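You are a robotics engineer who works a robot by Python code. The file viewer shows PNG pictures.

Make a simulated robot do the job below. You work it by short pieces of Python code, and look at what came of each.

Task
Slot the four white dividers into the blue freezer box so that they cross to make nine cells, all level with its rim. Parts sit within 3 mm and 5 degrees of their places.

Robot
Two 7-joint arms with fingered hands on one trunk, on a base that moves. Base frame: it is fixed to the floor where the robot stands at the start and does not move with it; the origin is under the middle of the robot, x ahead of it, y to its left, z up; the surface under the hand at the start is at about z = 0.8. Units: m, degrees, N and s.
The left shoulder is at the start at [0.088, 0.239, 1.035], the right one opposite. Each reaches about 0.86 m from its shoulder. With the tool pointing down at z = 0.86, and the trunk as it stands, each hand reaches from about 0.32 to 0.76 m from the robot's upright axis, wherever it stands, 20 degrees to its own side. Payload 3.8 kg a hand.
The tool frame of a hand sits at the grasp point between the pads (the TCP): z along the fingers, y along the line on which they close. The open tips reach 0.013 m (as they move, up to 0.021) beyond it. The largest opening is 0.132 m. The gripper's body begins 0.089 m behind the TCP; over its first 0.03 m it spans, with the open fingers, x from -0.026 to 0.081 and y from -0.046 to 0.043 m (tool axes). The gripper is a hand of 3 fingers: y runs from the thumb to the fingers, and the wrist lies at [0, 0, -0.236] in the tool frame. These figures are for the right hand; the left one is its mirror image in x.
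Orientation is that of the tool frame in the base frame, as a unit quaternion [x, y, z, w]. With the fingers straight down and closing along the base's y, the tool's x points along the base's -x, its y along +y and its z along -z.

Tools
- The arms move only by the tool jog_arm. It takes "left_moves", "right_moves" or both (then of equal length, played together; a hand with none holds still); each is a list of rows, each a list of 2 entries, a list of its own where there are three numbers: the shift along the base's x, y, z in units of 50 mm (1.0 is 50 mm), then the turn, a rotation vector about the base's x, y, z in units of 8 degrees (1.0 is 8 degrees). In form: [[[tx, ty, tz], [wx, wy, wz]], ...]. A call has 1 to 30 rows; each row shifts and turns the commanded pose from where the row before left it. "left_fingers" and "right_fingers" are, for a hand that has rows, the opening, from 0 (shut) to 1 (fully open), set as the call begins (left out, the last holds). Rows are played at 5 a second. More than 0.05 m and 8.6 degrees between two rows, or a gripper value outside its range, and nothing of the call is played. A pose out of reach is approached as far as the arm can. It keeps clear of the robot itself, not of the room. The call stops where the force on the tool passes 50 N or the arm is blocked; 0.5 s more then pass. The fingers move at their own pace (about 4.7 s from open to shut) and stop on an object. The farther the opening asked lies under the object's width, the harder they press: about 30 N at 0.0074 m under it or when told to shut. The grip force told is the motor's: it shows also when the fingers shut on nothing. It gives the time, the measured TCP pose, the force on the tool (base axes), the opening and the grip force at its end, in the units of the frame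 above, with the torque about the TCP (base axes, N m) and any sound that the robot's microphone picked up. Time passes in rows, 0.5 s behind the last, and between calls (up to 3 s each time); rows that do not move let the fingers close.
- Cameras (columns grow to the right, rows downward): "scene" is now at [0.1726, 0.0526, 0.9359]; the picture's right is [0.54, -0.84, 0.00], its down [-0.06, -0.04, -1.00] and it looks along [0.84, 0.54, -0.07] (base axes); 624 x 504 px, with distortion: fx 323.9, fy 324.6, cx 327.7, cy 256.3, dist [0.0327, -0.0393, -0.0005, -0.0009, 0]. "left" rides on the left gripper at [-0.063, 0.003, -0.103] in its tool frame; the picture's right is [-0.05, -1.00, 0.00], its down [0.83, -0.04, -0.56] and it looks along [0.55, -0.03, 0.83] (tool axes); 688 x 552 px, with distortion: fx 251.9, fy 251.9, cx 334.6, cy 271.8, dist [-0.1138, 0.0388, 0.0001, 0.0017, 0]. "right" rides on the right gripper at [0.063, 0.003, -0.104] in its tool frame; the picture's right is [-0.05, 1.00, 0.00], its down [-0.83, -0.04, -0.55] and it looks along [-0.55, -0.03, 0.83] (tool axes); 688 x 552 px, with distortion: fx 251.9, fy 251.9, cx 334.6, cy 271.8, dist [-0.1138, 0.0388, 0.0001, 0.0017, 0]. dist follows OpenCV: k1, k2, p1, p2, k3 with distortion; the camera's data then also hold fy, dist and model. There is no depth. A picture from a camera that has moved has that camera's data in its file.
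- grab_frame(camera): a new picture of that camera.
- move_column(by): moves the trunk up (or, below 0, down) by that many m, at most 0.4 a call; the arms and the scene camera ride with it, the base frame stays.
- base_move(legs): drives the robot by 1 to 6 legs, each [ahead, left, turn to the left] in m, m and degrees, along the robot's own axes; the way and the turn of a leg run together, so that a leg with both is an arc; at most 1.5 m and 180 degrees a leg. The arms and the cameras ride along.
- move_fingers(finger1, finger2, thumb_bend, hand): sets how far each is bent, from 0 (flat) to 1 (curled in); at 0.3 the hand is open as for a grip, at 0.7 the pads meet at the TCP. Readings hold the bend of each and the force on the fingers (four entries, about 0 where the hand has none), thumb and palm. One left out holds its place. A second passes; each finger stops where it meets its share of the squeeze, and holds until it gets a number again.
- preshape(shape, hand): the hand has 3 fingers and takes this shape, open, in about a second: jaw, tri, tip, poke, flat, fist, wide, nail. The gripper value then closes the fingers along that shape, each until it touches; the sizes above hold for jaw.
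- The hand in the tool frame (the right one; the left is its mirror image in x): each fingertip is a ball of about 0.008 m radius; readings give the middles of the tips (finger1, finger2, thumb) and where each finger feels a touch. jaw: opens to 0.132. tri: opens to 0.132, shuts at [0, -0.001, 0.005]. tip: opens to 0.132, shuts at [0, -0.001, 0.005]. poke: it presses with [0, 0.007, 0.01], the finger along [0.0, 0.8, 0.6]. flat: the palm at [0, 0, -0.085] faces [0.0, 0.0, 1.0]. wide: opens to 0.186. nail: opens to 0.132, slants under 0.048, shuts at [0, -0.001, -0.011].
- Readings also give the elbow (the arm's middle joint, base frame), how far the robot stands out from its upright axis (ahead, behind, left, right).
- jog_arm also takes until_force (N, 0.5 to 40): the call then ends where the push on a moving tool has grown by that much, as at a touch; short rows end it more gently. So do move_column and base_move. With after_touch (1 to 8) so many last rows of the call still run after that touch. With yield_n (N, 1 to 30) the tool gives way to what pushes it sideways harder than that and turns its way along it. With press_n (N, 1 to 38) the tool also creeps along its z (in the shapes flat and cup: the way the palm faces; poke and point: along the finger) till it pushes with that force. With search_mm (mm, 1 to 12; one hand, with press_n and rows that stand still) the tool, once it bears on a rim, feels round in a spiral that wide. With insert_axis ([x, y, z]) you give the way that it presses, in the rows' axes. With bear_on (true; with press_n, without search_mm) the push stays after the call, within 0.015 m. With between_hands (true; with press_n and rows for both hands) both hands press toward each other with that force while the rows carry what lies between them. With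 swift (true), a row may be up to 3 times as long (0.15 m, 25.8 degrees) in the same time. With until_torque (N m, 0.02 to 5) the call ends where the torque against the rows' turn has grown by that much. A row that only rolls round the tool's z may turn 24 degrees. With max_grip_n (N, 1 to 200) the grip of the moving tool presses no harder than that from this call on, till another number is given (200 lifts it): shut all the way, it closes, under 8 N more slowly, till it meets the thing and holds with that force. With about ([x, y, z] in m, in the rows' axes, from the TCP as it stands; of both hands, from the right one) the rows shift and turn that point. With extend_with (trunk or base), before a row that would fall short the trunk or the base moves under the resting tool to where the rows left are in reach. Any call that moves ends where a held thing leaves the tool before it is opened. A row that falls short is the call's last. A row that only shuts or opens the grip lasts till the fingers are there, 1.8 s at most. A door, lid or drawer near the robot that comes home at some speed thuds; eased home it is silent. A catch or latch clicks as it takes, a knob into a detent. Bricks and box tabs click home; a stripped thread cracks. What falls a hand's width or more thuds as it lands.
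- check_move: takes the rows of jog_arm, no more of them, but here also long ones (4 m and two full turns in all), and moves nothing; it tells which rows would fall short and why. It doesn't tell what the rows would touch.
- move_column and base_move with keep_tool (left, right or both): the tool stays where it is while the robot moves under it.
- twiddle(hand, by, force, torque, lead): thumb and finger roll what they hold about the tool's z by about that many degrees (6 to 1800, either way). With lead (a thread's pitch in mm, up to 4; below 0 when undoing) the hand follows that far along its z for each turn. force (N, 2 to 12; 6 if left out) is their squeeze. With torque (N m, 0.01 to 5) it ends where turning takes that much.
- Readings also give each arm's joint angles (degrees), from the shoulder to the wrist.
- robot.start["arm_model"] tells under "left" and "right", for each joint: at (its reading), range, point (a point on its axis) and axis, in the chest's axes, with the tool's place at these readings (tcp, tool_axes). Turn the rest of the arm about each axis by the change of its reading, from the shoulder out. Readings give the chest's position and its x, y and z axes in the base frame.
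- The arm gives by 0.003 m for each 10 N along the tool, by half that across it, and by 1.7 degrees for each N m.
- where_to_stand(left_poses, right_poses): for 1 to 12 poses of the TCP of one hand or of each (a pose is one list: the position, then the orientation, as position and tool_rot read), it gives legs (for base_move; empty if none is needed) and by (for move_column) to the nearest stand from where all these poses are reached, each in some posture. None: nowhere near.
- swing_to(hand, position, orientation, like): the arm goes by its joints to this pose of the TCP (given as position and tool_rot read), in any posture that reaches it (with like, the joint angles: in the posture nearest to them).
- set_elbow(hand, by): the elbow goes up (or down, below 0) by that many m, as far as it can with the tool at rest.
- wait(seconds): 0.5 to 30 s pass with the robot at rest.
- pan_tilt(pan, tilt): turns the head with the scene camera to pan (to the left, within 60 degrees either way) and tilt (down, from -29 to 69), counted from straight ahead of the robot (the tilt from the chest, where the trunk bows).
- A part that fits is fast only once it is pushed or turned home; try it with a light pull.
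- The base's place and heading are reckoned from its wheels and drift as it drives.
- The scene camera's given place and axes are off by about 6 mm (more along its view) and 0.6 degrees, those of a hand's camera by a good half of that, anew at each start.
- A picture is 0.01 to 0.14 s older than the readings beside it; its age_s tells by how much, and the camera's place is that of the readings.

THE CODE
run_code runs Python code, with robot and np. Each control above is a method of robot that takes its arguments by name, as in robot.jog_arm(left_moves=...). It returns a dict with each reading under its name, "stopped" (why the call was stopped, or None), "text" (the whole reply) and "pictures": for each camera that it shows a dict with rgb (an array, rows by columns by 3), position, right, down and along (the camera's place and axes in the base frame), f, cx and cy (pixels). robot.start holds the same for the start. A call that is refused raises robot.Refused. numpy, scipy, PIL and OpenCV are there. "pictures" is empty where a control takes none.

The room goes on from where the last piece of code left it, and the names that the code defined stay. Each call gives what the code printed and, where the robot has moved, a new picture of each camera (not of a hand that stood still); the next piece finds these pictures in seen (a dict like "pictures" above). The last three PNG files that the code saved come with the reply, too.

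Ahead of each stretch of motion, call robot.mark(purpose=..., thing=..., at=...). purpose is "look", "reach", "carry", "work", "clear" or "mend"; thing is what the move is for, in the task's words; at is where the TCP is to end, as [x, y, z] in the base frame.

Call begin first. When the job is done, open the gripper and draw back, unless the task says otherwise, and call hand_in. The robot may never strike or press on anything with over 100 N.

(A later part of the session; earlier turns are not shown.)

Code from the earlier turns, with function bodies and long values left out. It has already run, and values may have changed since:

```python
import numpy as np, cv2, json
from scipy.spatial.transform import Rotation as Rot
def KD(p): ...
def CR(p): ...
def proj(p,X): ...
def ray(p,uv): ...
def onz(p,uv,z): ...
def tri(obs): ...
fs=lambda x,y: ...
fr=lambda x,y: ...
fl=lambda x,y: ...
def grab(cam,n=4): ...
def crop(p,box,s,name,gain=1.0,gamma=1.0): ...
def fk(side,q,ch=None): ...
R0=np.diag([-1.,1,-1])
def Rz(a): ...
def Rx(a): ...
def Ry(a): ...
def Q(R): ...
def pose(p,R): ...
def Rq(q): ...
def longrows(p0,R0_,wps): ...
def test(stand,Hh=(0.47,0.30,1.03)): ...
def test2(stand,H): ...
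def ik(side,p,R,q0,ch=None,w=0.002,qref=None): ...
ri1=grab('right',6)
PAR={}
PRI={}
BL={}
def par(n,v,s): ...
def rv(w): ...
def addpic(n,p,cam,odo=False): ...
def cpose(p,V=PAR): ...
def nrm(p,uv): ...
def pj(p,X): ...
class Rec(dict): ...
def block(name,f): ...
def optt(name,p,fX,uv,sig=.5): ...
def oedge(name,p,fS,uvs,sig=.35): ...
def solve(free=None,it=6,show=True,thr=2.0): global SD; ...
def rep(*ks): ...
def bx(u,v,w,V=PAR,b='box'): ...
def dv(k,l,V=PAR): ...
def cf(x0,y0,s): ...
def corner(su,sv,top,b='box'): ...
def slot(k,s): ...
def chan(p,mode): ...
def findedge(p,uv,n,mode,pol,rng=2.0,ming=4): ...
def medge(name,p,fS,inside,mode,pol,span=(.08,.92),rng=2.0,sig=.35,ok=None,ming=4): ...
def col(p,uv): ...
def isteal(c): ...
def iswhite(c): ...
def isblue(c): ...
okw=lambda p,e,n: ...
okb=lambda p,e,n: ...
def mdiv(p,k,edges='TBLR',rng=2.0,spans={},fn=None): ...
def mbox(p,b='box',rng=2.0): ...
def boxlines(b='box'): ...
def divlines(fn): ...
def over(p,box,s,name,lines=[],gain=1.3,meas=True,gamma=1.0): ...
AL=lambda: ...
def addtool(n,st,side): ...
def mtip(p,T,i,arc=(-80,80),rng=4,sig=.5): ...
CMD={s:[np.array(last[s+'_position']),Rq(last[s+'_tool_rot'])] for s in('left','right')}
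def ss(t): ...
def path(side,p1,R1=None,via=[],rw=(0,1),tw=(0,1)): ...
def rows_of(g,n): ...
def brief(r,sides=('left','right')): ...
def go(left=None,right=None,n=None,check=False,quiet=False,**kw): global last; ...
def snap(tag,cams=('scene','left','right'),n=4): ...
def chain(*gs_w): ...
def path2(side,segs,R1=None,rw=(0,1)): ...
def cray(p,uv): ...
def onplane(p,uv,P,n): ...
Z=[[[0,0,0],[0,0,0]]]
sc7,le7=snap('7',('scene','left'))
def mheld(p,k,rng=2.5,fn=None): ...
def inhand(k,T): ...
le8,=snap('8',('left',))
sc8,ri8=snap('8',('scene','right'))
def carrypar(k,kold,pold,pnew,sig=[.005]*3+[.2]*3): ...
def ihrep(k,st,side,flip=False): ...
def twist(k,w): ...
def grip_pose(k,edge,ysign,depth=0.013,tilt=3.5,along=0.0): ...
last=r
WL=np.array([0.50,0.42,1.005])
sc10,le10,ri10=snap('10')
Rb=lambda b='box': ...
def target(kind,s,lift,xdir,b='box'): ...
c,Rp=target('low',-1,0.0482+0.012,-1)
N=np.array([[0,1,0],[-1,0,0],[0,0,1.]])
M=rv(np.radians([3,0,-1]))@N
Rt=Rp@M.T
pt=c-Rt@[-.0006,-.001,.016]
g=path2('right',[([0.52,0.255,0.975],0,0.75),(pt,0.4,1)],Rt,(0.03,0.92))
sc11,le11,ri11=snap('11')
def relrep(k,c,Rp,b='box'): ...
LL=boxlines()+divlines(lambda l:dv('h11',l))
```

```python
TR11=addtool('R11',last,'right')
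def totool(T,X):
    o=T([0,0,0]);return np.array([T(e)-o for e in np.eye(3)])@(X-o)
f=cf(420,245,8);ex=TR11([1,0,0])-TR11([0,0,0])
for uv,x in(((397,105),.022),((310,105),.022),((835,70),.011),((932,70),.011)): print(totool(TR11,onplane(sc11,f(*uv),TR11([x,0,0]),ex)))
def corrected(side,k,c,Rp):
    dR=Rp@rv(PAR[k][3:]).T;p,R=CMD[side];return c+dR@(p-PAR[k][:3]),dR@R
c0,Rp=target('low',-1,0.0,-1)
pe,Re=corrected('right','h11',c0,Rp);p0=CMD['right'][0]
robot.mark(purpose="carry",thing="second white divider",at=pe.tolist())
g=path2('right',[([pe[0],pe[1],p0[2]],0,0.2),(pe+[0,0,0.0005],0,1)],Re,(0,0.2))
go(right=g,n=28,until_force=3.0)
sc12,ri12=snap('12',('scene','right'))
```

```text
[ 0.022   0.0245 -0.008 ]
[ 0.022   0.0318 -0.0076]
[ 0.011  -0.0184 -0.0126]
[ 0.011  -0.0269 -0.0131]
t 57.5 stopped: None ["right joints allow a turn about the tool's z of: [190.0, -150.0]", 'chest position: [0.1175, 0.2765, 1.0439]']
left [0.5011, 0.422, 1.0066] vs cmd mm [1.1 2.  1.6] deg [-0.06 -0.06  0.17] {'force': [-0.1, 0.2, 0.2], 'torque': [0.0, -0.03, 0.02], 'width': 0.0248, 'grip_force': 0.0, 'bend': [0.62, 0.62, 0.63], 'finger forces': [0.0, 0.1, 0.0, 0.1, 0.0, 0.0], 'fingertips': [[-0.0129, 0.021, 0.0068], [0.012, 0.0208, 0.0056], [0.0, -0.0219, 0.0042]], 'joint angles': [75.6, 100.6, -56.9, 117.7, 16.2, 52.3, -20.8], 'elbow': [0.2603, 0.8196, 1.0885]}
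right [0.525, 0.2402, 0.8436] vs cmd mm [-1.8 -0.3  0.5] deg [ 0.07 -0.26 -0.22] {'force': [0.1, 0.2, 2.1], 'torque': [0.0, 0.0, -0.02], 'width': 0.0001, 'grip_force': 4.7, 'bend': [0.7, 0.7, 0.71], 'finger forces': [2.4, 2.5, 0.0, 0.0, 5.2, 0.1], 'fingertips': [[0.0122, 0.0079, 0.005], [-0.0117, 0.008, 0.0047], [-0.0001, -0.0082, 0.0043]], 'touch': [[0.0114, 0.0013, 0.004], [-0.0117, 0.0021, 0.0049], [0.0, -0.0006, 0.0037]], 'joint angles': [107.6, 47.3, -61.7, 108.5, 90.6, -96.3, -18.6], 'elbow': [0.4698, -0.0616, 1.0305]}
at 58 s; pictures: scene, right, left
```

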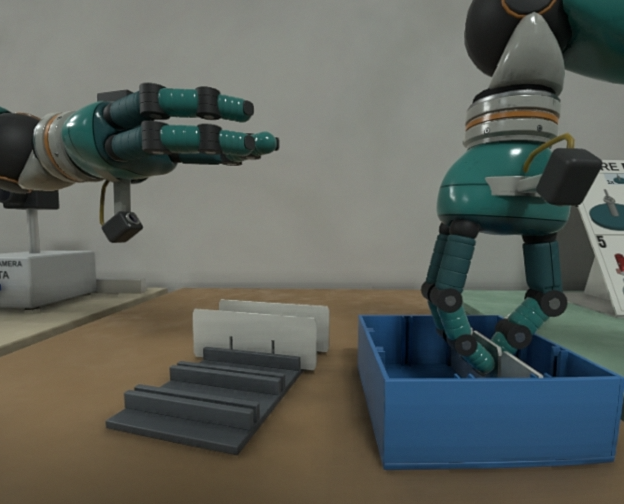

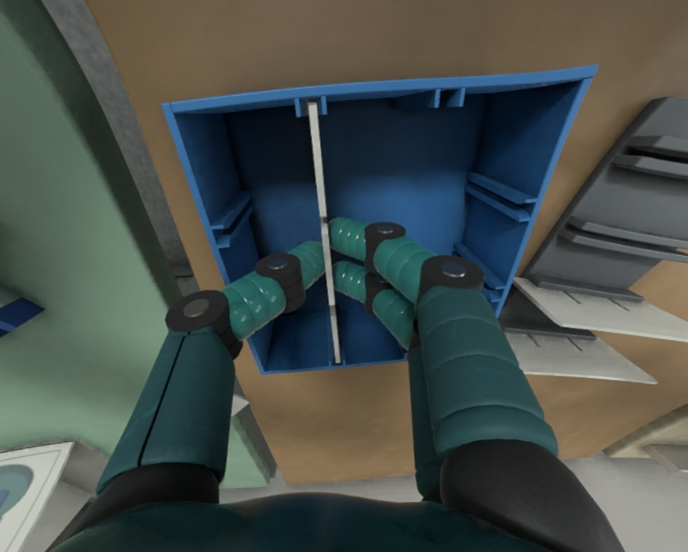

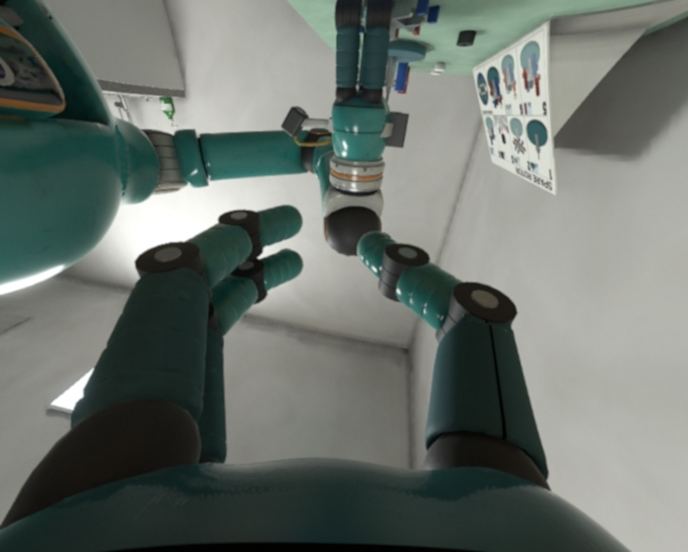

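```python
par('h12',np.r_[c0,Rot.from_matrix(Rp).as_rotvec()],[.002]*3+[.03]*3)
for rng in(4,2):
    mbox(sc12,rng=rng);mbox(ri12,rng=rng)
    for kk in('d2','d3'): mdiv(ri12,kk,'TL',rng);mdiv(sc12,kk,'L' if kk=='d2' else 'TR')
    mdiv(sc12,'h12','B',rng);mheld(ri12,'h12',rng);solve(free=['h12','n_sc12','n_ri12'],it=3)
relrep('h12',c0,Rp);ihrep('h12',last,'right')
f=cf(440,145,12)
cs=[onplane(le8,f(*u),[0,0,.802],np.array([0,0,1.])) for u in[(238,430),(600,270),(1012,590),(675,686)]];print(np.array(cs))
cc=np.mean(cs,0);z=(cs[0]+cs[3]-cs[1]-cs[2]);z/=np.linalg.norm(z);x=np.array([0,0,1.])
par('f',np.r_[cc[:2],.8014,np.arctan2(z[1],z[0])],[.02,.02,.002,.2])
def FR(V=PAR): a=V['f'][3];z=np.array([np.cos(a),np.sin(a),0]);x=np.array([0,0,1.]);return np.array([x,np.cross(z,x),z]).T
ff=lambda l,V=PAR:V['f'][:3]+FR(V)@np.array(l)
mbox(le8);mbox(sc8)
for kk in('d2','d3'): mdiv(le8,kk,'T');mdiv(sc8,kk,'L' if kk=='d2' else 'TR')
for rng in(3,2,2):
    for p in(le8,sc8,ri11,ri12,le7): mdiv(p,'f','TBLR',rng,fn=ff)
    solve(free=['f','n_le8','n_sc8'],it=3)
rep('f');print(np.degrees(PAR['f'][3]),FR())
up=np.array([0,0,1.])
BE=np.array([onplane(ri11,u,[0,0,.8],up) for u in[(165,30),(288,446)]]+[onplane(le8,f(*u),[0,0,.8],up) for u in[(20,292),(1400,282)]]);print('brown edge',BE)
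GE=np.array([onplane(le8,f(*u),[0,0,.8],up) for u in[(20,386),(1400,392)]]);print('green edge',GE)
over(le8,(440,145,560,225),12,'a.png',divlines(ff));over(ri1,(230,290,350,430),9,'b.png',divlines(ff)+[BE[:2],GE]);over(sc12,(420,300,600,400),8,'c.png',divlines(ff)+divlines(lambda l:dv('h12',l)),1.5)
```

```text
bad: [('ri12:boxo3', 14.7), ('ri12:boxi3', 7.7)]
bad: [('ri12:boxo1', 2.7), ('ri12:boxo3', 8.7), ('ri12:boxi3', 9.0)]
h12 vs target, box axes mm [-0.31  0.34  0.18] deg [-0.04  0.   -0.06] sd [0.0002 0.0005 0.0002 0.0105 0.0082 0.0262]
h12 in hand mm [-1.3 -0.1 15.9] rot about tool xyz deg [ 3.27  0.06 -1.02]
[[0.7031 0.1501 0.802 ]
 [0.7237 0.1964 0.802 ]
 [0.8359 0.1271 0.802 ]
 [0.8128 0.0843 0.802 ]]
bad: [('le8:h8s1', 3.9), ('le8:h8near', 4.9), ('le8:boxi1', 4.5), ('le8:boxi2', 3.3), ('le8:boxo3', 2.5), ('le8:boxi3', 2.1), ('le8:fT', 3.0), ('le8:fB', 2.7), ('le8:fL', 2.5), ('sc8:fT', 6.7), ('sc8:fB', 2.2), ('ri11:fB', 2.7), ('ri12:fL', 2.1), ('le7:fB', 4.8), ('le7:fR', 4.4)]
bad: [('le8:h8s1', 4.2), ('le8:h8near', 6.0), ('le8:boxi1', 4.1), ('le8:boxi2', 2.6), ('le8:boxo3', 2.3), ('le8:fT', 3.2), ('le8:fB', 2.2), ('le8:fL', 2.2), ('sc8:fT', 6.0), ('ri12:fB', 2.6), ('ri12:fL', 3.5), ('le7:fB', 4.1), ('le7:fR', 5.6)]
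bad: [('le8:h8s1', 4.2), ('le8:h8near', 6.2), ('le8:boxi1', 4.0), ('le8:boxi2', 2.5), ('le8:boxo3', 2.2), ('le8:fT', 3.3), ('le8:fB', 2.1), ('le8:fL', 2.1), ('sc8:fT', 6.1), ('ri12:fB', 2.6), ('ri12:fL', 3.4), ('le7:fB', 3.9), ('le7:fR', 5.7)]
f [ 0.7717  0.1392  0.8007 -2.1091] +- [0.0004 0.0002 0.0002 0.0042]
-120.84335156810526 [[ 0.     -0.8586 -0.5127]
 [ 0.      0.5127 -0.8586]
 [ 1.      0.      0.    ]]
brown edge [[0.438  0.1306 0.8   ]
 [1.0016 0.2468 0.8   ]
 [0.6627 0.1771 0.8   ]
 [0.8211 0.2093 0.8   ]]
green edge [[0.6733 0.1544 0.8   ]
 [0.8444 0.1862 0.8   ]]
at 58 s; pictures: a.png, b.png, c.png
```

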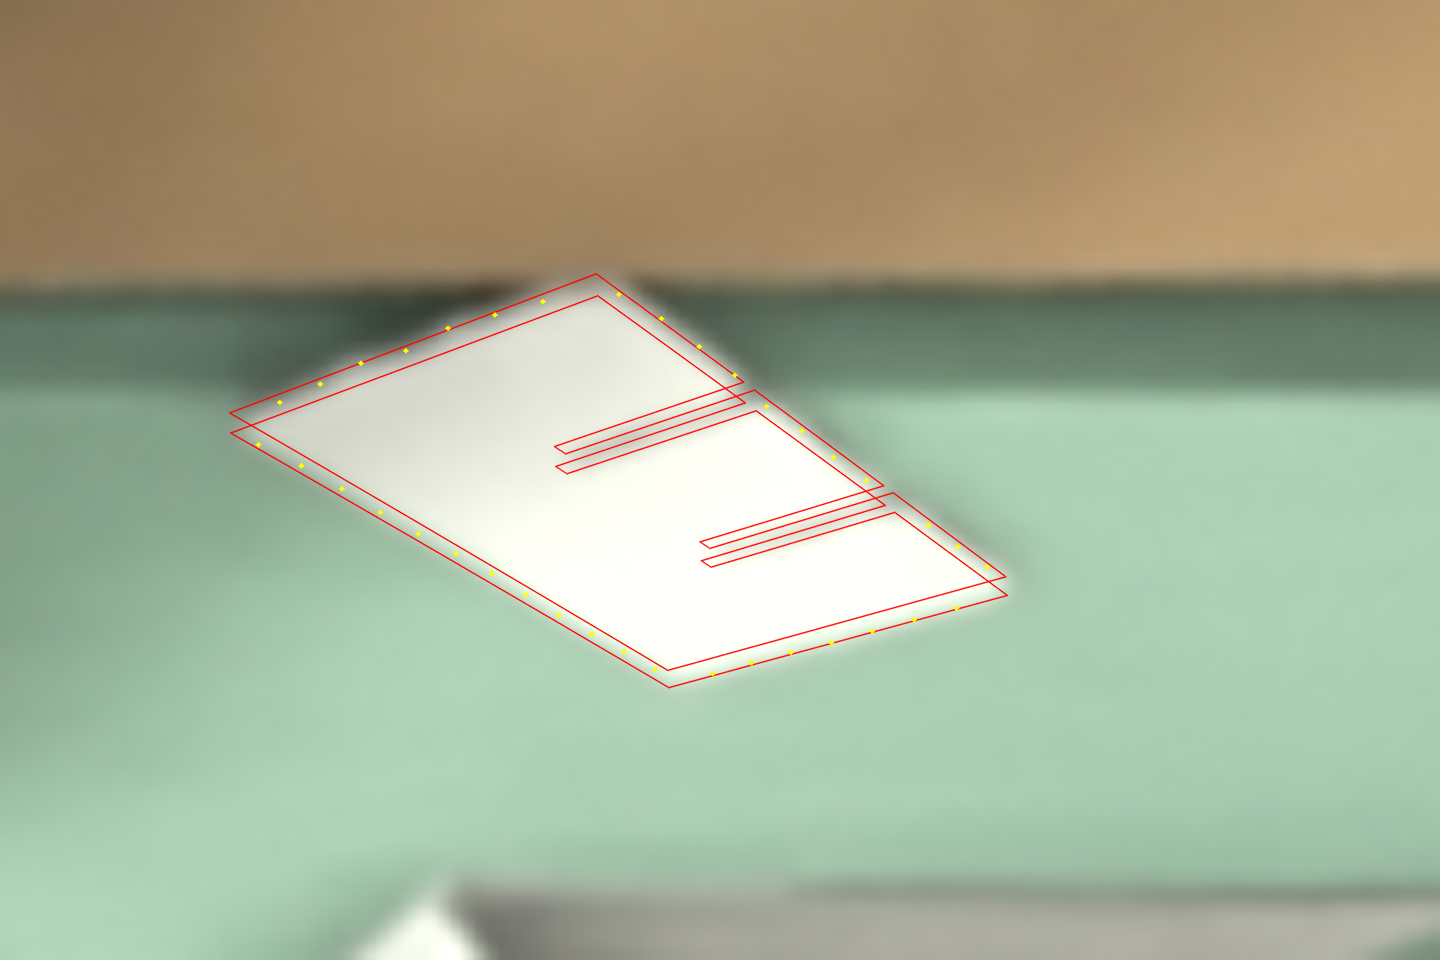

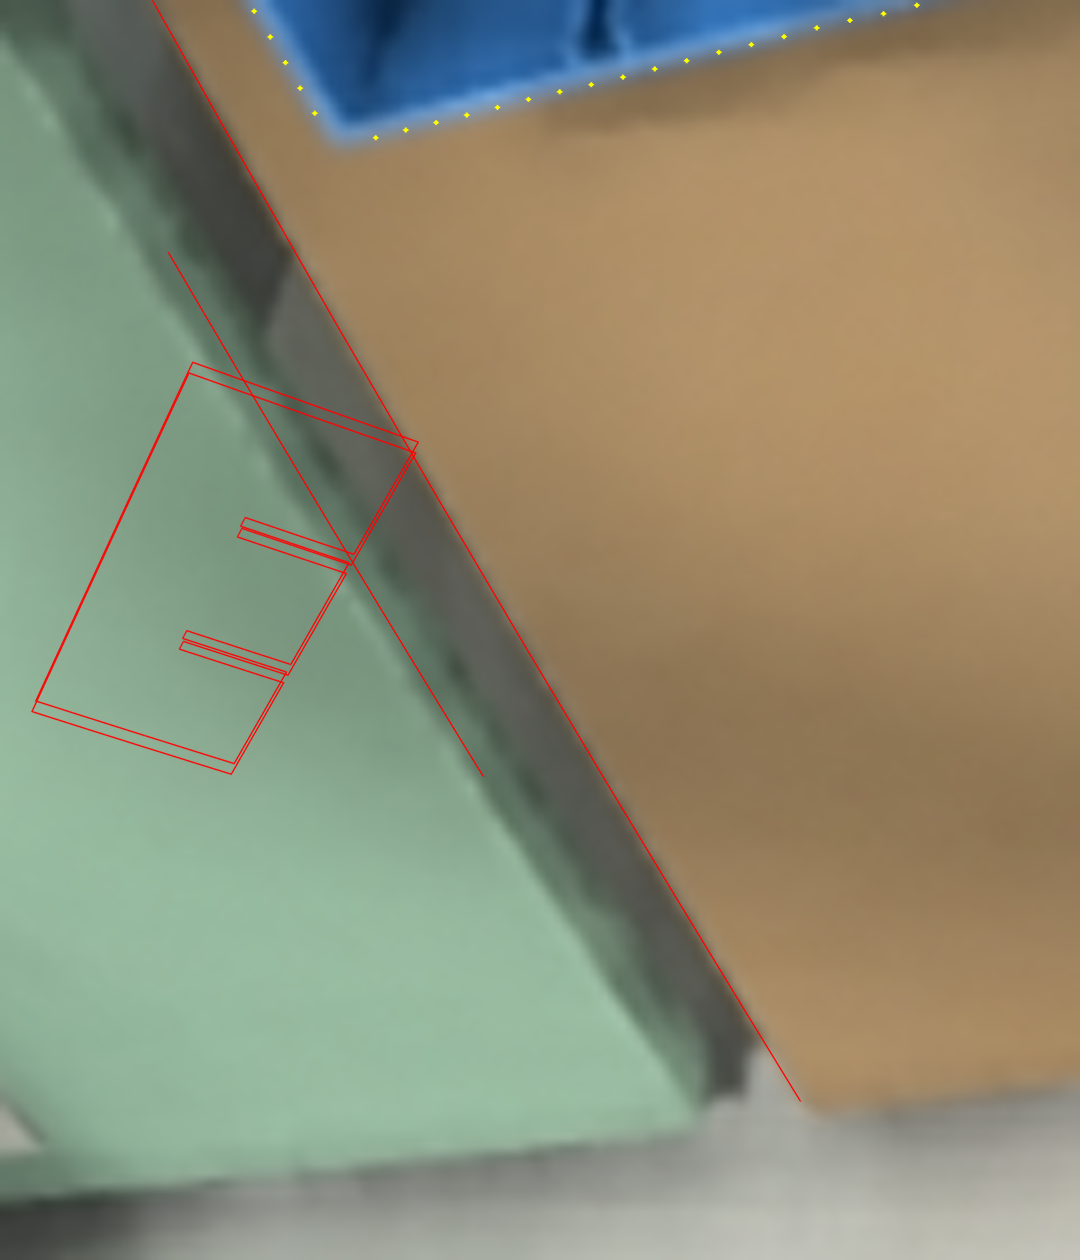

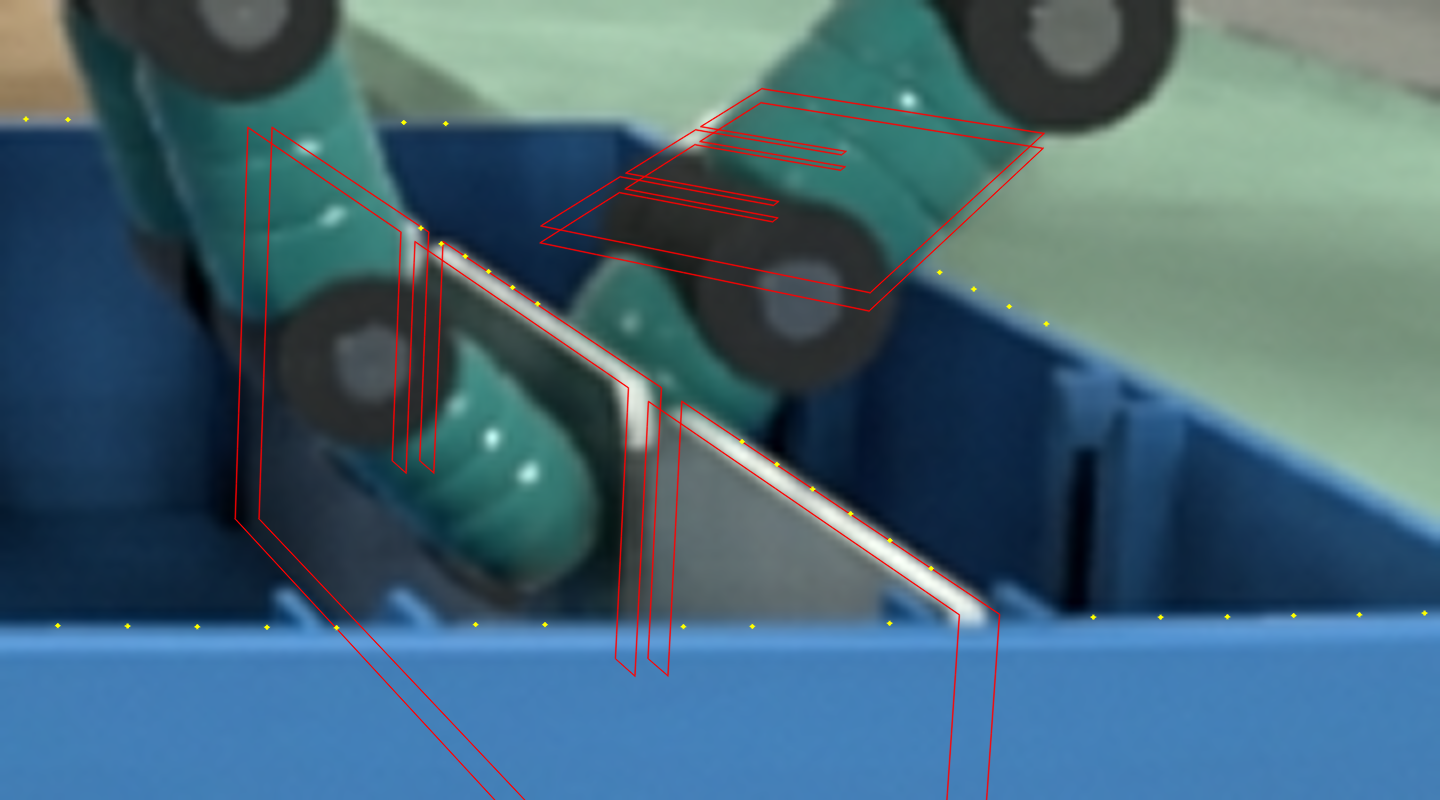

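```python
PRI['f'][1][2]=.02;PAR['f'][2]=.805;PAR['f'][:2]+=[-.004,.004]
for k in[k for k in BL if ':h8' in k]: BL.pop(k)
for rng in(3,3,2):
    for p in(le8,sc8,ri11,ri12,le7): mdiv(p,'f','TBLR',rng,fn=ff)
    mbox(le8);solve(free=['f','n_le8','n_sc8'],it=4,thr=2.5)
rep('f');print(np.degrees(PAR['f'][3]))
over(ri12,(150,50,620,420),3,'a.png',boxlines()+divlines(lambda l:dv('h12',l))+divlines(ff))
over(sc8,(480,295,570,350),14,'b.png',divlines(ff))
```

```text
bad: [('le8:fT', 3.3), ('sc8:fT', 6.0), ('ri12:fL', 4.6), ('le7:fB', 3.3), ('le7:fR', 6.0)]
bad: [('le8:fT', 3.1), ('sc8:fT', 6.3), ('ri12:fL', 3.3), ('le7:fB', 3.8), ('le7:fR', 5.4)]
bad: [('le8:fT', 3.0), ('sc8:fT', 6.3), ('ri12:fL', 3.3), ('le7:fB', 3.9), ('le7:fR', 5.3)]
f [ 0.7716  0.1392  0.8006 -2.1106] +- [0.0004 0.0002 0.0002 0.0042]
-120.92909967167611
at 58 s; pictures: a.png, b.png
```

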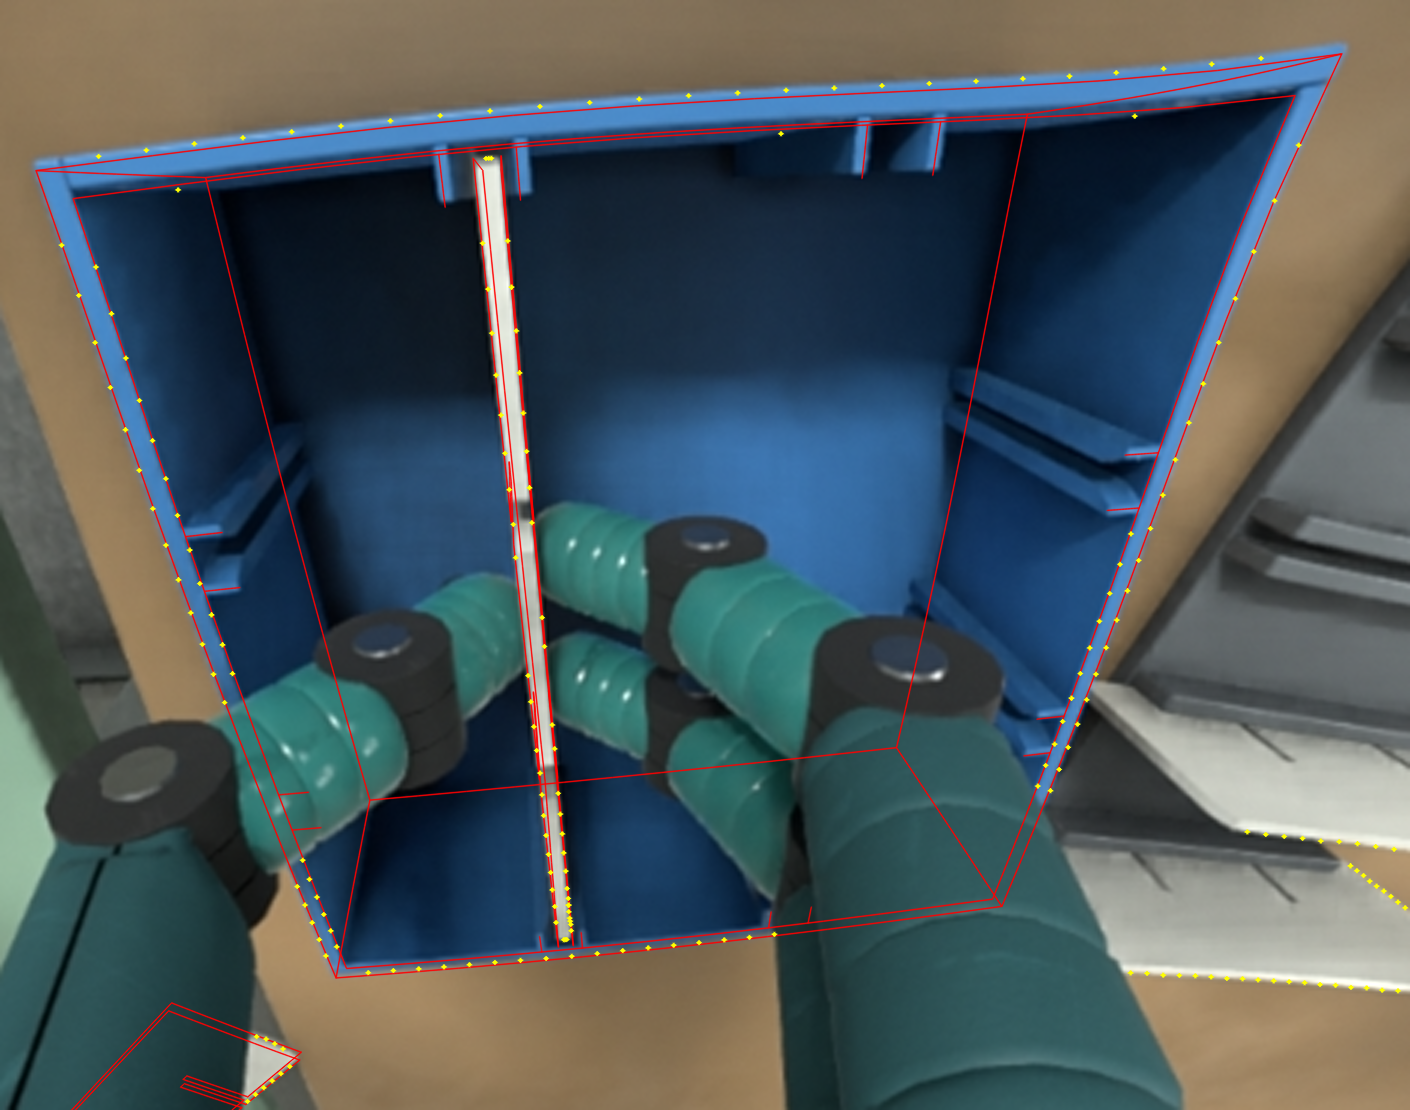

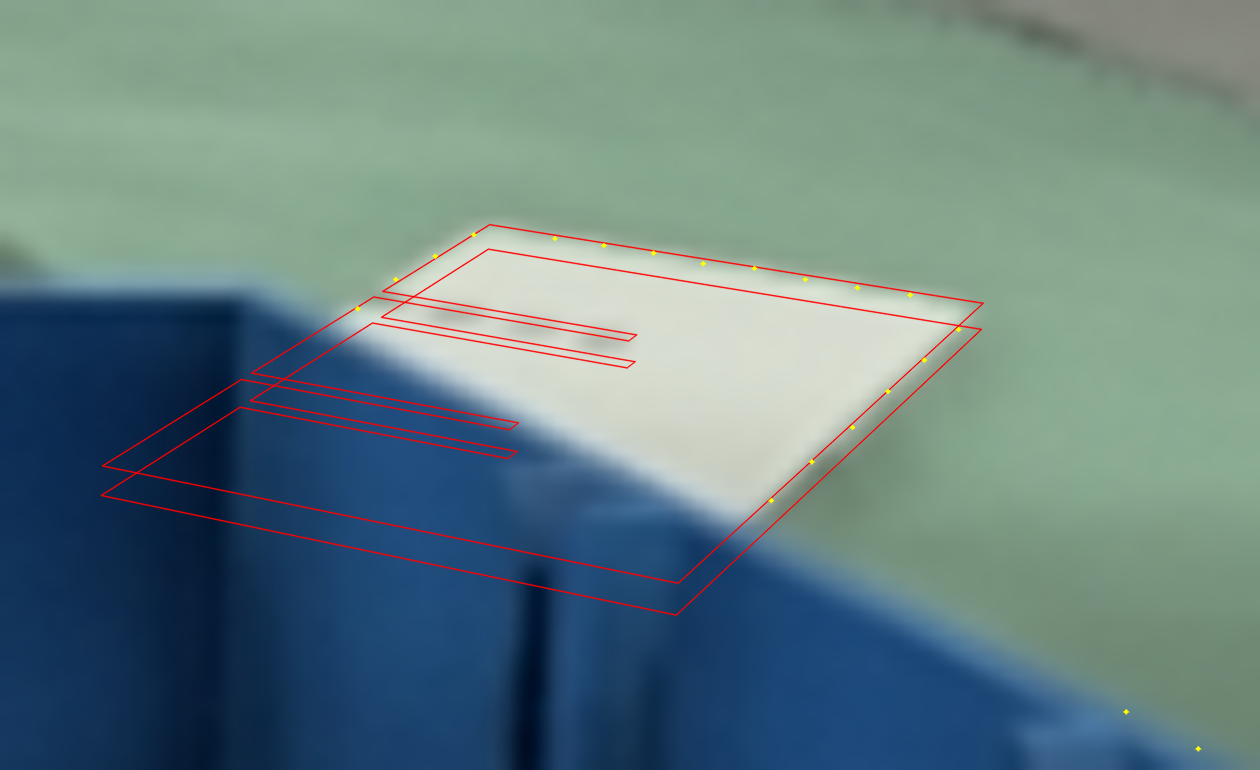

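```python
p0=CMD['right'][0]
robot.mark(purpose="clear",thing="second white divider",at=(p0+[0,0,0.06]).tolist())
go(right=path('right',p0+[0,0,0.06],tw=(0.3,1)),n=10,right_fingers=0.095)
FC=np.array([0.769,0.140,0.8014])
robot.mark(purpose="mend",thing="fallen white divider",at=[0.769,0.14,0.80])
last=robot.preshape(shape='nail',hand='right');brief(last,['right'])
RF=Rz(-31)@R0
for d in(-0.012,0.012,0.033):
  for z in(0.80,0.86):
    p=FC+d*np.array([-.858,.513,0]);p[2]=z
    print(d,z,robot.check_move(right_moves=longrows(*CMD['right'],[(p,RF)]))['text'].split('\n')[0])
```

```text
t 60.7 stopped: None ["right joints allow a turn about the tool's z of: [190.0, -150.0]", 'chest position: [0.1176, 0.2766, 1.0438]']
left [0.5012, 0.422, 1.0065] vs cmd mm [1.2 2.  1.5] deg [-0.11  0.    0.11] {'force': [1.1, 0.1, -0.5], 'torque': [0.02, 0.01, 0.03], 'width': 0.0248, 'grip_force': 0.0, 'bend': [0.62, 0.62, 0.63], 'finger forces': [0.0, 0.1, 0.0, 0.1, 0.0, 0.0], 'fingertips': [[-0.0129, 0.021, 0.0068], [0.012, 0.0208, 0.0056], [0.0, -0.0219, 0.0042]], 'joint angles': [75.6, 100.6, -56.9, 117.7, 16.2, 52.3, -20.8], 'elbow': [0.2603, 0.8196, 1.0885]}
right [0.5262, 0.2418, 0.9029] vs cmd mm [-0.6  1.3 -0.2] deg [ 0.07 -0.25 -0.33] {'force': [-0.2, 0.0, 0.0], 'torque': [-0.01, -0.01, 0.01], 'width': 0.0123, 'grip_force': 0.2, 'bend': [0.66, 0.66, 0.66], 'finger forces': [0.1, 0.0, 0.1, 0.0, 0.0, 0.0], 'fingertips': [[0.0114, 0.0142, 0.0049], [-0.0124, 0.0136, 0.0044], [0.0004, -0.015, 0.0034]], 'joint angles': [113.0, 47.6, -57.8, 106.3, 96.6, -101.4, -18.3], 'elbow': [0.4727, -0.0565, 1.062]}
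t 61.6 stopped: None ['chest position: [0.1177, 0.2765, 1.0438]']
right [0.5262, 0.2418, 0.9027] vs cmd mm [-0.6  1.3 -0.4] deg [ 0.07 -0.26 -0.22] {'force': [-0.1, -1.7, 0.6], 'torque': [0.01, 0.02, 0.0], 'width': 0.1312, 'grip_force': 0.1, 'bend': [0.31, 0.31, 0.32], 'finger forces': [0.0, 0.0, 0.1, 0.0, 0.0, 0.0], 'fingertips': [[0.0125, 0.0726, 0.0062], [-0.0118, 0.072, 0.0057], [-0.0001, -0.0732, 0.0054]], 'joint angles': [113.0, 47.6, -57.9, 106.3, 96.6, -101.4, -18.3], 'elbow': [0.4727, -0.0565, 1.062]}
-0.012 0.8 every row is in reach
-0.012 0.86 every row is in reach
0.012 0.8 every row is in reach
0.012 0.86 every row is in reach
0.033 0.8 every row is in reach
0.033 0.86 every row is in reach
at 62 s; pictures: scene, right, left
```

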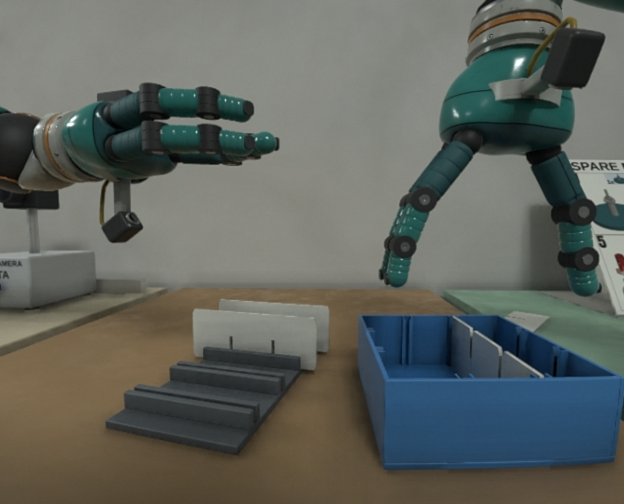

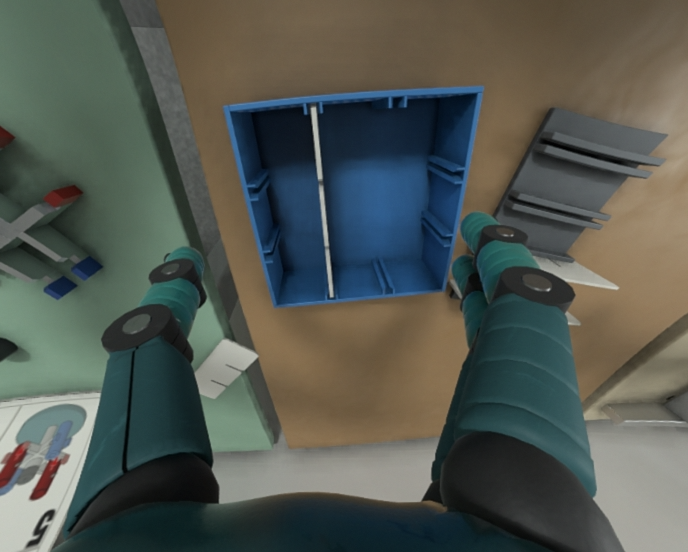

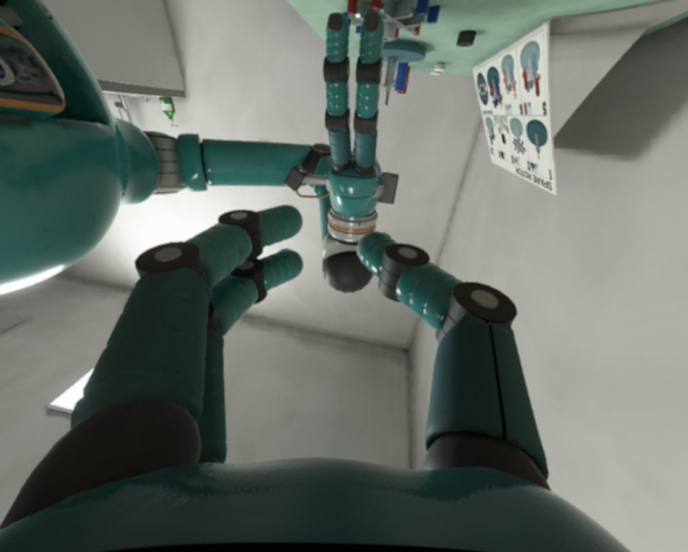

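```python
sc13,le13,ri13=snap('13')
def tri2(obs):
    A=np.zeros((3,3));b=np.zeros(3)
    for p,uv in obs:
        t,d=cray(p,uv);M=np.eye(3)-np.outer(d,d);A+=M;b+=M@t
    return np.linalg.solve(A,b)
cb=onplane(ri13,(112,391),[0,0,.8],up);ct=tri2([(sc11,(562,160)),(le11,(556,194))]);print('card',cb,ct)
assert np.linalg.norm(cb[:2]-FC[:2])>0.10
par('box2',PAR['box'],[.003,.003,.0001,.03])
def mflat(p,rng=2.5):
    o=ff([0,0,0])
    for e in'TBLR':
        s=1 if e in'TL' else -1
        if e in'TB': fS=lambda V,s=s:[ff([V['dd'][2],y*V['dd'][0],s*V['dd'][1]],V) for y in(-1,1)];sp=(.05,.95)
        else: fS=lambda V,s=s:[ff([V['dd'][2],s*V['dd'][0],z*V['dd'][1]],V) for z in(-1,1)];sp=(.14,.86)
        medge('f'+e,p,fS,o,'L',1,sp,rng,sig=.6,ok=okw)
for rng in(3,2):
    mbox(ri13,'box2',rng);mbox(sc13,'box2',rng)
    for kk in('d2','d3'): mdiv(ri13,kk,'TL',rng);mdiv(sc13,kk,'L' if kk=='d2' else 'TR')
    for p in(le8,sc8,ri11,ri12,le7,ri13): mflat(p,rng)
    solve(free=['f','box2','n_ri13','n_sc13'],it=3,thr=2.5)
rep('f','box','box2')
FC=PAR['f'][:3].copy();ph=ff([0,0.01,0]);ph[2]=0.85;RF=Rz(np.degrees(PAR['f'][3])+90)@R0
go(right=path2('right',[([ph[0],ph[1],0.903],0,0.85),(ph,0.5,1)],RF,(0,0.85)),n=18,right_fingers=0.36)
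sc14,le14,ri14=snap('14')
```

```text
card [ 0.8418 -0.017   0.8   ] [0.9786 0.0167 1.0638]
bad: []
bad: []
f [ 0.7696  0.141   0.8    -2.1086] +- [0.0004 0.0003 0.0002 0.0049]
box [0.521  0.2623 0.7999 0.2494] +- None
box2 [0.5208 0.2626 0.8    0.2492] +- [0.0002 0.0002 0.0001 0.0014]
t 65.6 stopped: None ["right joints allow a turn about the tool's z of: [200.0, -140.0]", 'chest position: [0.1163, 0.2768, 1.0436]']
left [0.5012, 0.422, 1.0065] vs cmd mm [1.2 2.  1.5] deg [-0.11 -0.11  0.  ] {'force': [0.5, 0.8, -0.3], 'torque': [-0.02, -0.02, -0.02], 'width': 0.0248, 'grip_force': 0.1, 'bend': [0.62, 0.62, 0.63], 'finger forces': [0.1, 0.0, 0.1, 0.1, 0.0, 0.0], 'fingertips': [[-0.0129, 0.021, 0.0068], [0.012, 0.0208, 0.0056], [0.0, -0.0219, 0.0042]], 'joint angles': [75.5, 100.4, -57.0, 117.7, 16.2, 52.3, -20.9], 'elbow': [0.2599, 0.8192, 1.0896]}
right [0.7591, 0.1475, 0.8492] vs cmd mm [-1.9  1.4 -0.8] deg [0.06 0.22 0.07] {'force': [-0.1, 0.9, -0.4], 'torque': [0.02, 0.0, 0.01], 'width': 0.0485, 'grip_force': 0.0, 'bend': [0.59, 0.59, 0.42], 'finger forces': [0.1, 0.0, 0.0, 0.0, 0.0, 0.1], 'fingertips': [[0.0121, 0.0327, -0.011], [-0.0122, 0.0314, -0.0112], [0.0003, -0.0334, -0.012]], 'joint angles': [116.7, 33.1, -64.7, 37.3, 82.5, -96.4, -30.1], 'elbow': [0.4882, 0.0271, 1.0562]}
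at 66 s; pictures: scene, right
```

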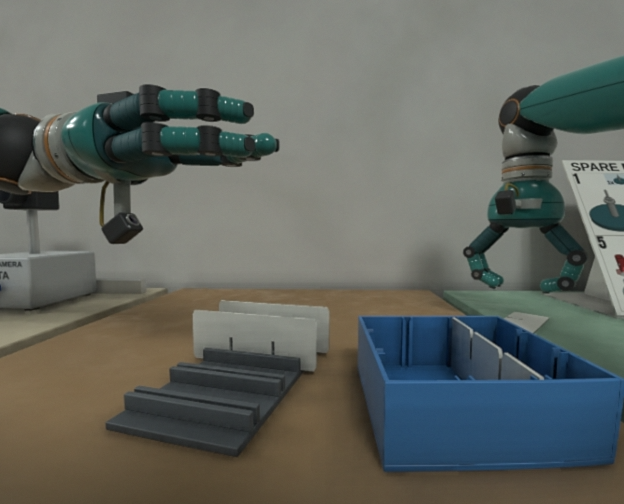

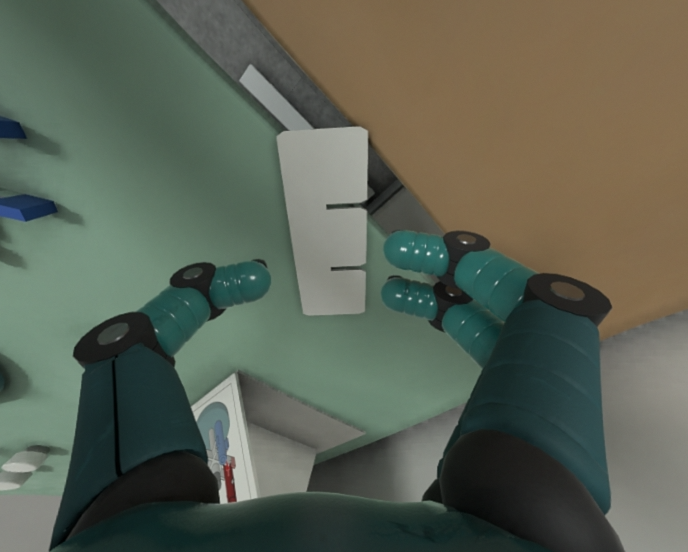

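```python
TR14=addtool('R14',last,'right')
for rng in(4,2):
    mflat(ri14,rng);mbox(sc14,'box2',rng)
    for i in range(3): mtip(ri14,TR14,i,arc=(-140,140))
    solve(free=['f','n_ri14','t_R14','f_R14','n_sc14'],it=3,thr=2.5)
rep('f','n_ri14','t_R14');print(totool(TR14,ff([0,0,0])))
for u in[(160,10),(280,127),(372,213),(395,236)]: print('green edge in plate frame',FR().T@(onplane(ri14,u,[0,0,.797],up)-ff([0,0,0])))
over(ri14,(160,110,500,350),4,'a.png',divlines(ff),1.4)
L=[[TR14([0.012,-.07,z]),TR14([0.012,.07,z])] for z in np.arange(-.04,.011,.01)]+[[TR14([0.012,y,-.04]),TR14([0.012,y,.01])] for y in np.arange(-.07,.071,.01)]
over(sc14,(455,230,600,340),10,'b.png',L,1.8)
```

```text
bad: [('ri14:tipR141', 2.7)]
bad: [('ri14:tipR141', 2.9)]
f [ 0.7687  0.1414  0.8005 -2.1073] +- [0.0003 0.0002 0.0002 0.0032]
n_ri14 [ 0.0002 -0.0001 -0.0006  0.0001  0.0001 -0.0001] +- [0.0003 0.0003 0.0003 0.001  0.001  0.001 ]
t_R14 [ 0.0004 -0.0003 -0.0003  0.      0.0001  0.0002] +- [0.0004 0.0003 0.0004 0.0017 0.0017 0.0017]
[-0.0111 -0.0002  0.0484]
green edge in plate frame [-0.0035  0.1159  0.069 ]
green edge in plate frame [-0.0035  0.0662  0.0223]
green edge in plate frame [-0.0035  0.0145 -0.0282]
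green edge in plate frame [-0.0035 -0.0022 -0.044 ]
at 66 s; pictures: a.png, b.png
```

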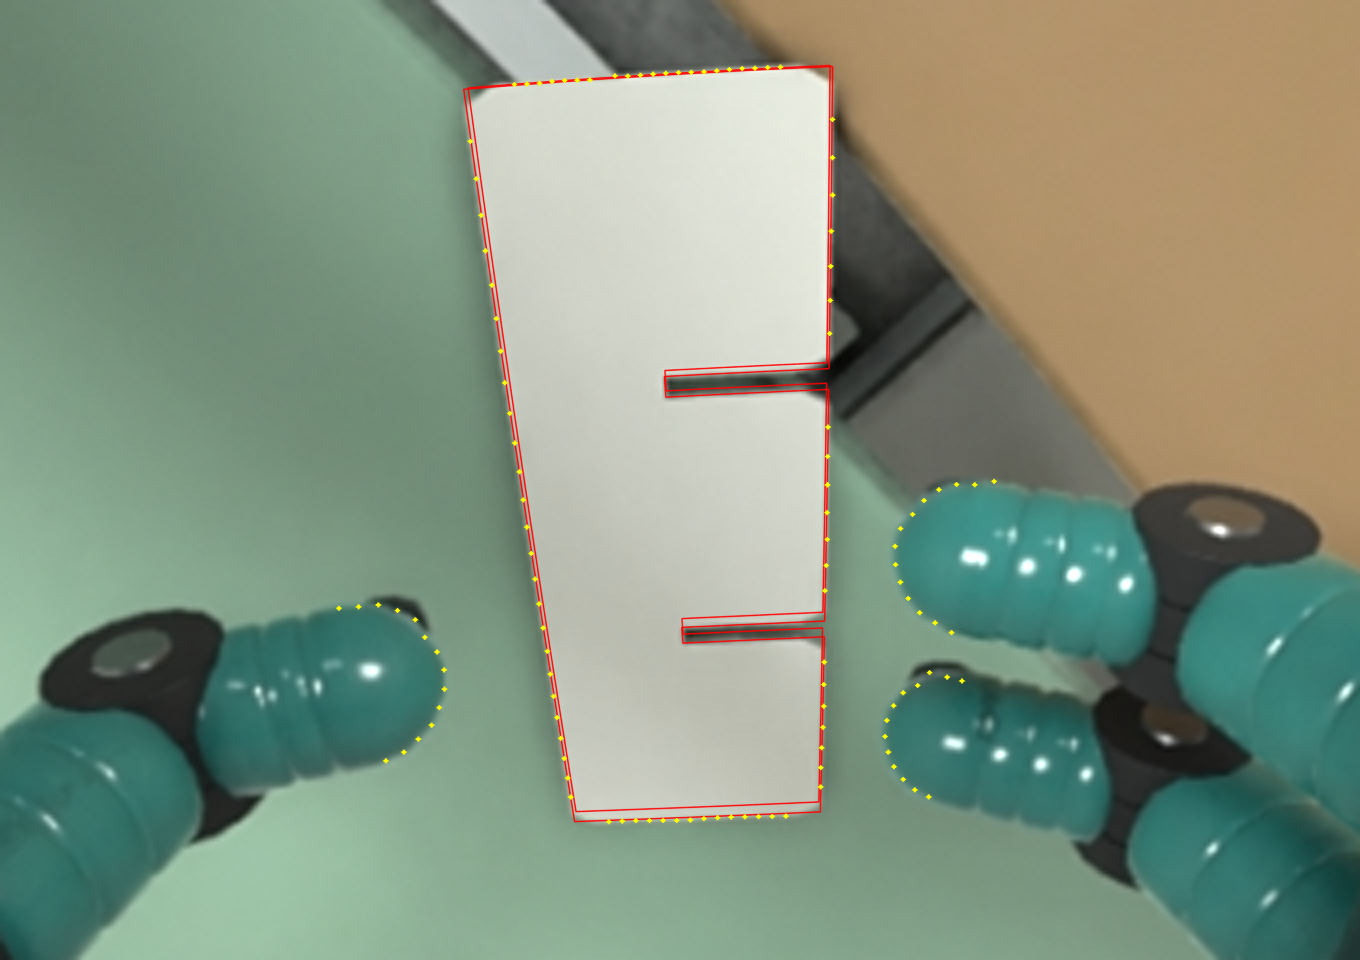

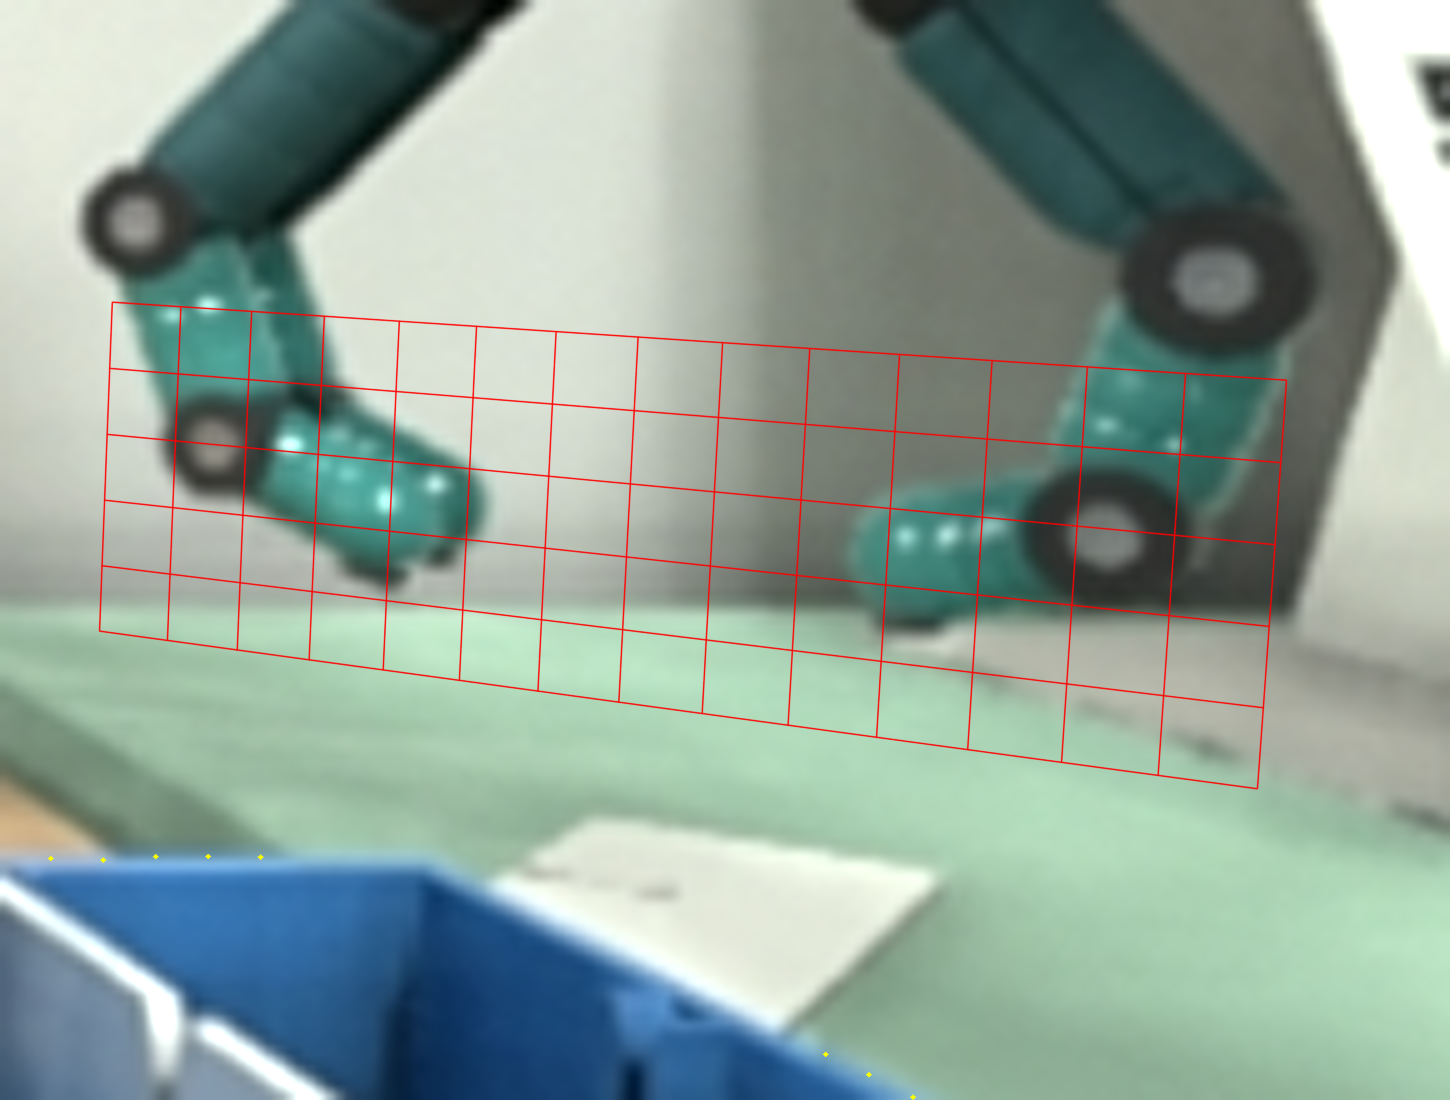

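```python
off=CMD['right'][0]-TR14([0,0,0]);print(off)
pg=ff([0,0.0435,0])+off;pg[2]=0.8025
robot.mark(purpose="mend",thing="fallen white divider",at=[pg[0],pg[1],0.798])
go(right=path2('right',[([pg[0],pg[1],0.85],0,0.7),(pg,0,1)]),n=9)
r=robot.jog_arm(right_moves=Z*5,press_n=3);last=r;brief(r,['right'])
sc15,ri15=snap('15',('scene','right'))
over(ri15,(160,110,500,400),4,'a.png',divlines(ff),1.4)
```

```text
[ 0.0015 -0.0011  0.0011]
t 67.8 stopped: None ["right joints allow a turn about the tool's z of: [190.0, -150.0]", 'chest position: [0.1184, 0.2762, 1.0415]']
left [0.5012, 0.422, 1.0065] vs cmd mm [1.2 2.  1.5] deg [-0.11 -0.11  0.  ] {'force': [0.7, -0.5, 0.7], 'torque': [0.01, -0.01, -0.03], 'width': 0.0248, 'grip_force': 0.1, 'bend': [0.62, 0.62, 0.63], 'finger forces': [0.1, 0.1, 0.0, 0.0, 0.0, 0.0], 'fingertips': [[-0.0129, 0.021, 0.0068], [0.012, 0.0208, 0.0056], [0.0, -0.0219, 0.0042]], 'joint angles': [75.7, 100.7, -56.8, 117.8, 16.3, 52.3, -20.7], 'elbow': [0.2603, 0.8174, 1.0858]}
right [0.7313, 0.1636, 0.8031] vs cmd mm [-1.6  1.1  0.6] deg [0.06 0.22 0.07] {'force': [0.3, -0.2, -0.1], 'torque': [-0.02, 0.01, 0.05], 'width': 0.0485, 'grip_force': 0.1, 'bend': [0.59, 0.59, 0.42], 'finger forces': [0.0, 0.0, 0.0, 0.0, 0.0, 0.0], 'fingertips': [[0.0121, 0.0327, -0.011], [-0.0122, 0.0314, -0.0112], [0.0003, -0.0334, -0.012]], 'joint angles': [111.3, 37.5, -67.2, 53.2, 84.1, -92.4, -19.7], 'elbow': [0.4843, -0.0006, 1.0291]}
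t 69.3 stopped: None ["right joints allow a turn about the tool's z of: [190.0, -150.0]", 'chest position: [0.1182, 0.2762, 1.0416]']
right [0.7325, 0.1635, 0.7984] vs cmd mm [-0.4  1.  -4.1] deg [0.17 0.19 0.07] {'force': [-0.2, 0.1, 3.5], 'mean force': [0.16, -0.05, 0.75], 'torque': [-0.02, 0.0, 0.0], 'width': 0.0485, 'grip_force': 0.1, 'bend': [0.6, 0.59, 0.42], 'finger forces': [1.5, 0.0, 0.0, 0.1, 2.0, 0.0], 'fingertips': [[0.0125, 0.0308, -0.0112], [-0.0122, 0.0314, -0.0112], [0.0003, -0.0334, -0.012]], 'touch': [[0.0092, 0.0264, -0.0034], None, [-0.0014, -0.0289, -0.0029]], 'joint angles': [110.8, 37.4, -67.2, 53.2, 83.9, -91.9, -19.7], 'elbow': [0.4869, -0.0038, 1.0299]}
at 69 s; pictures: scene, right, left, a.png
```

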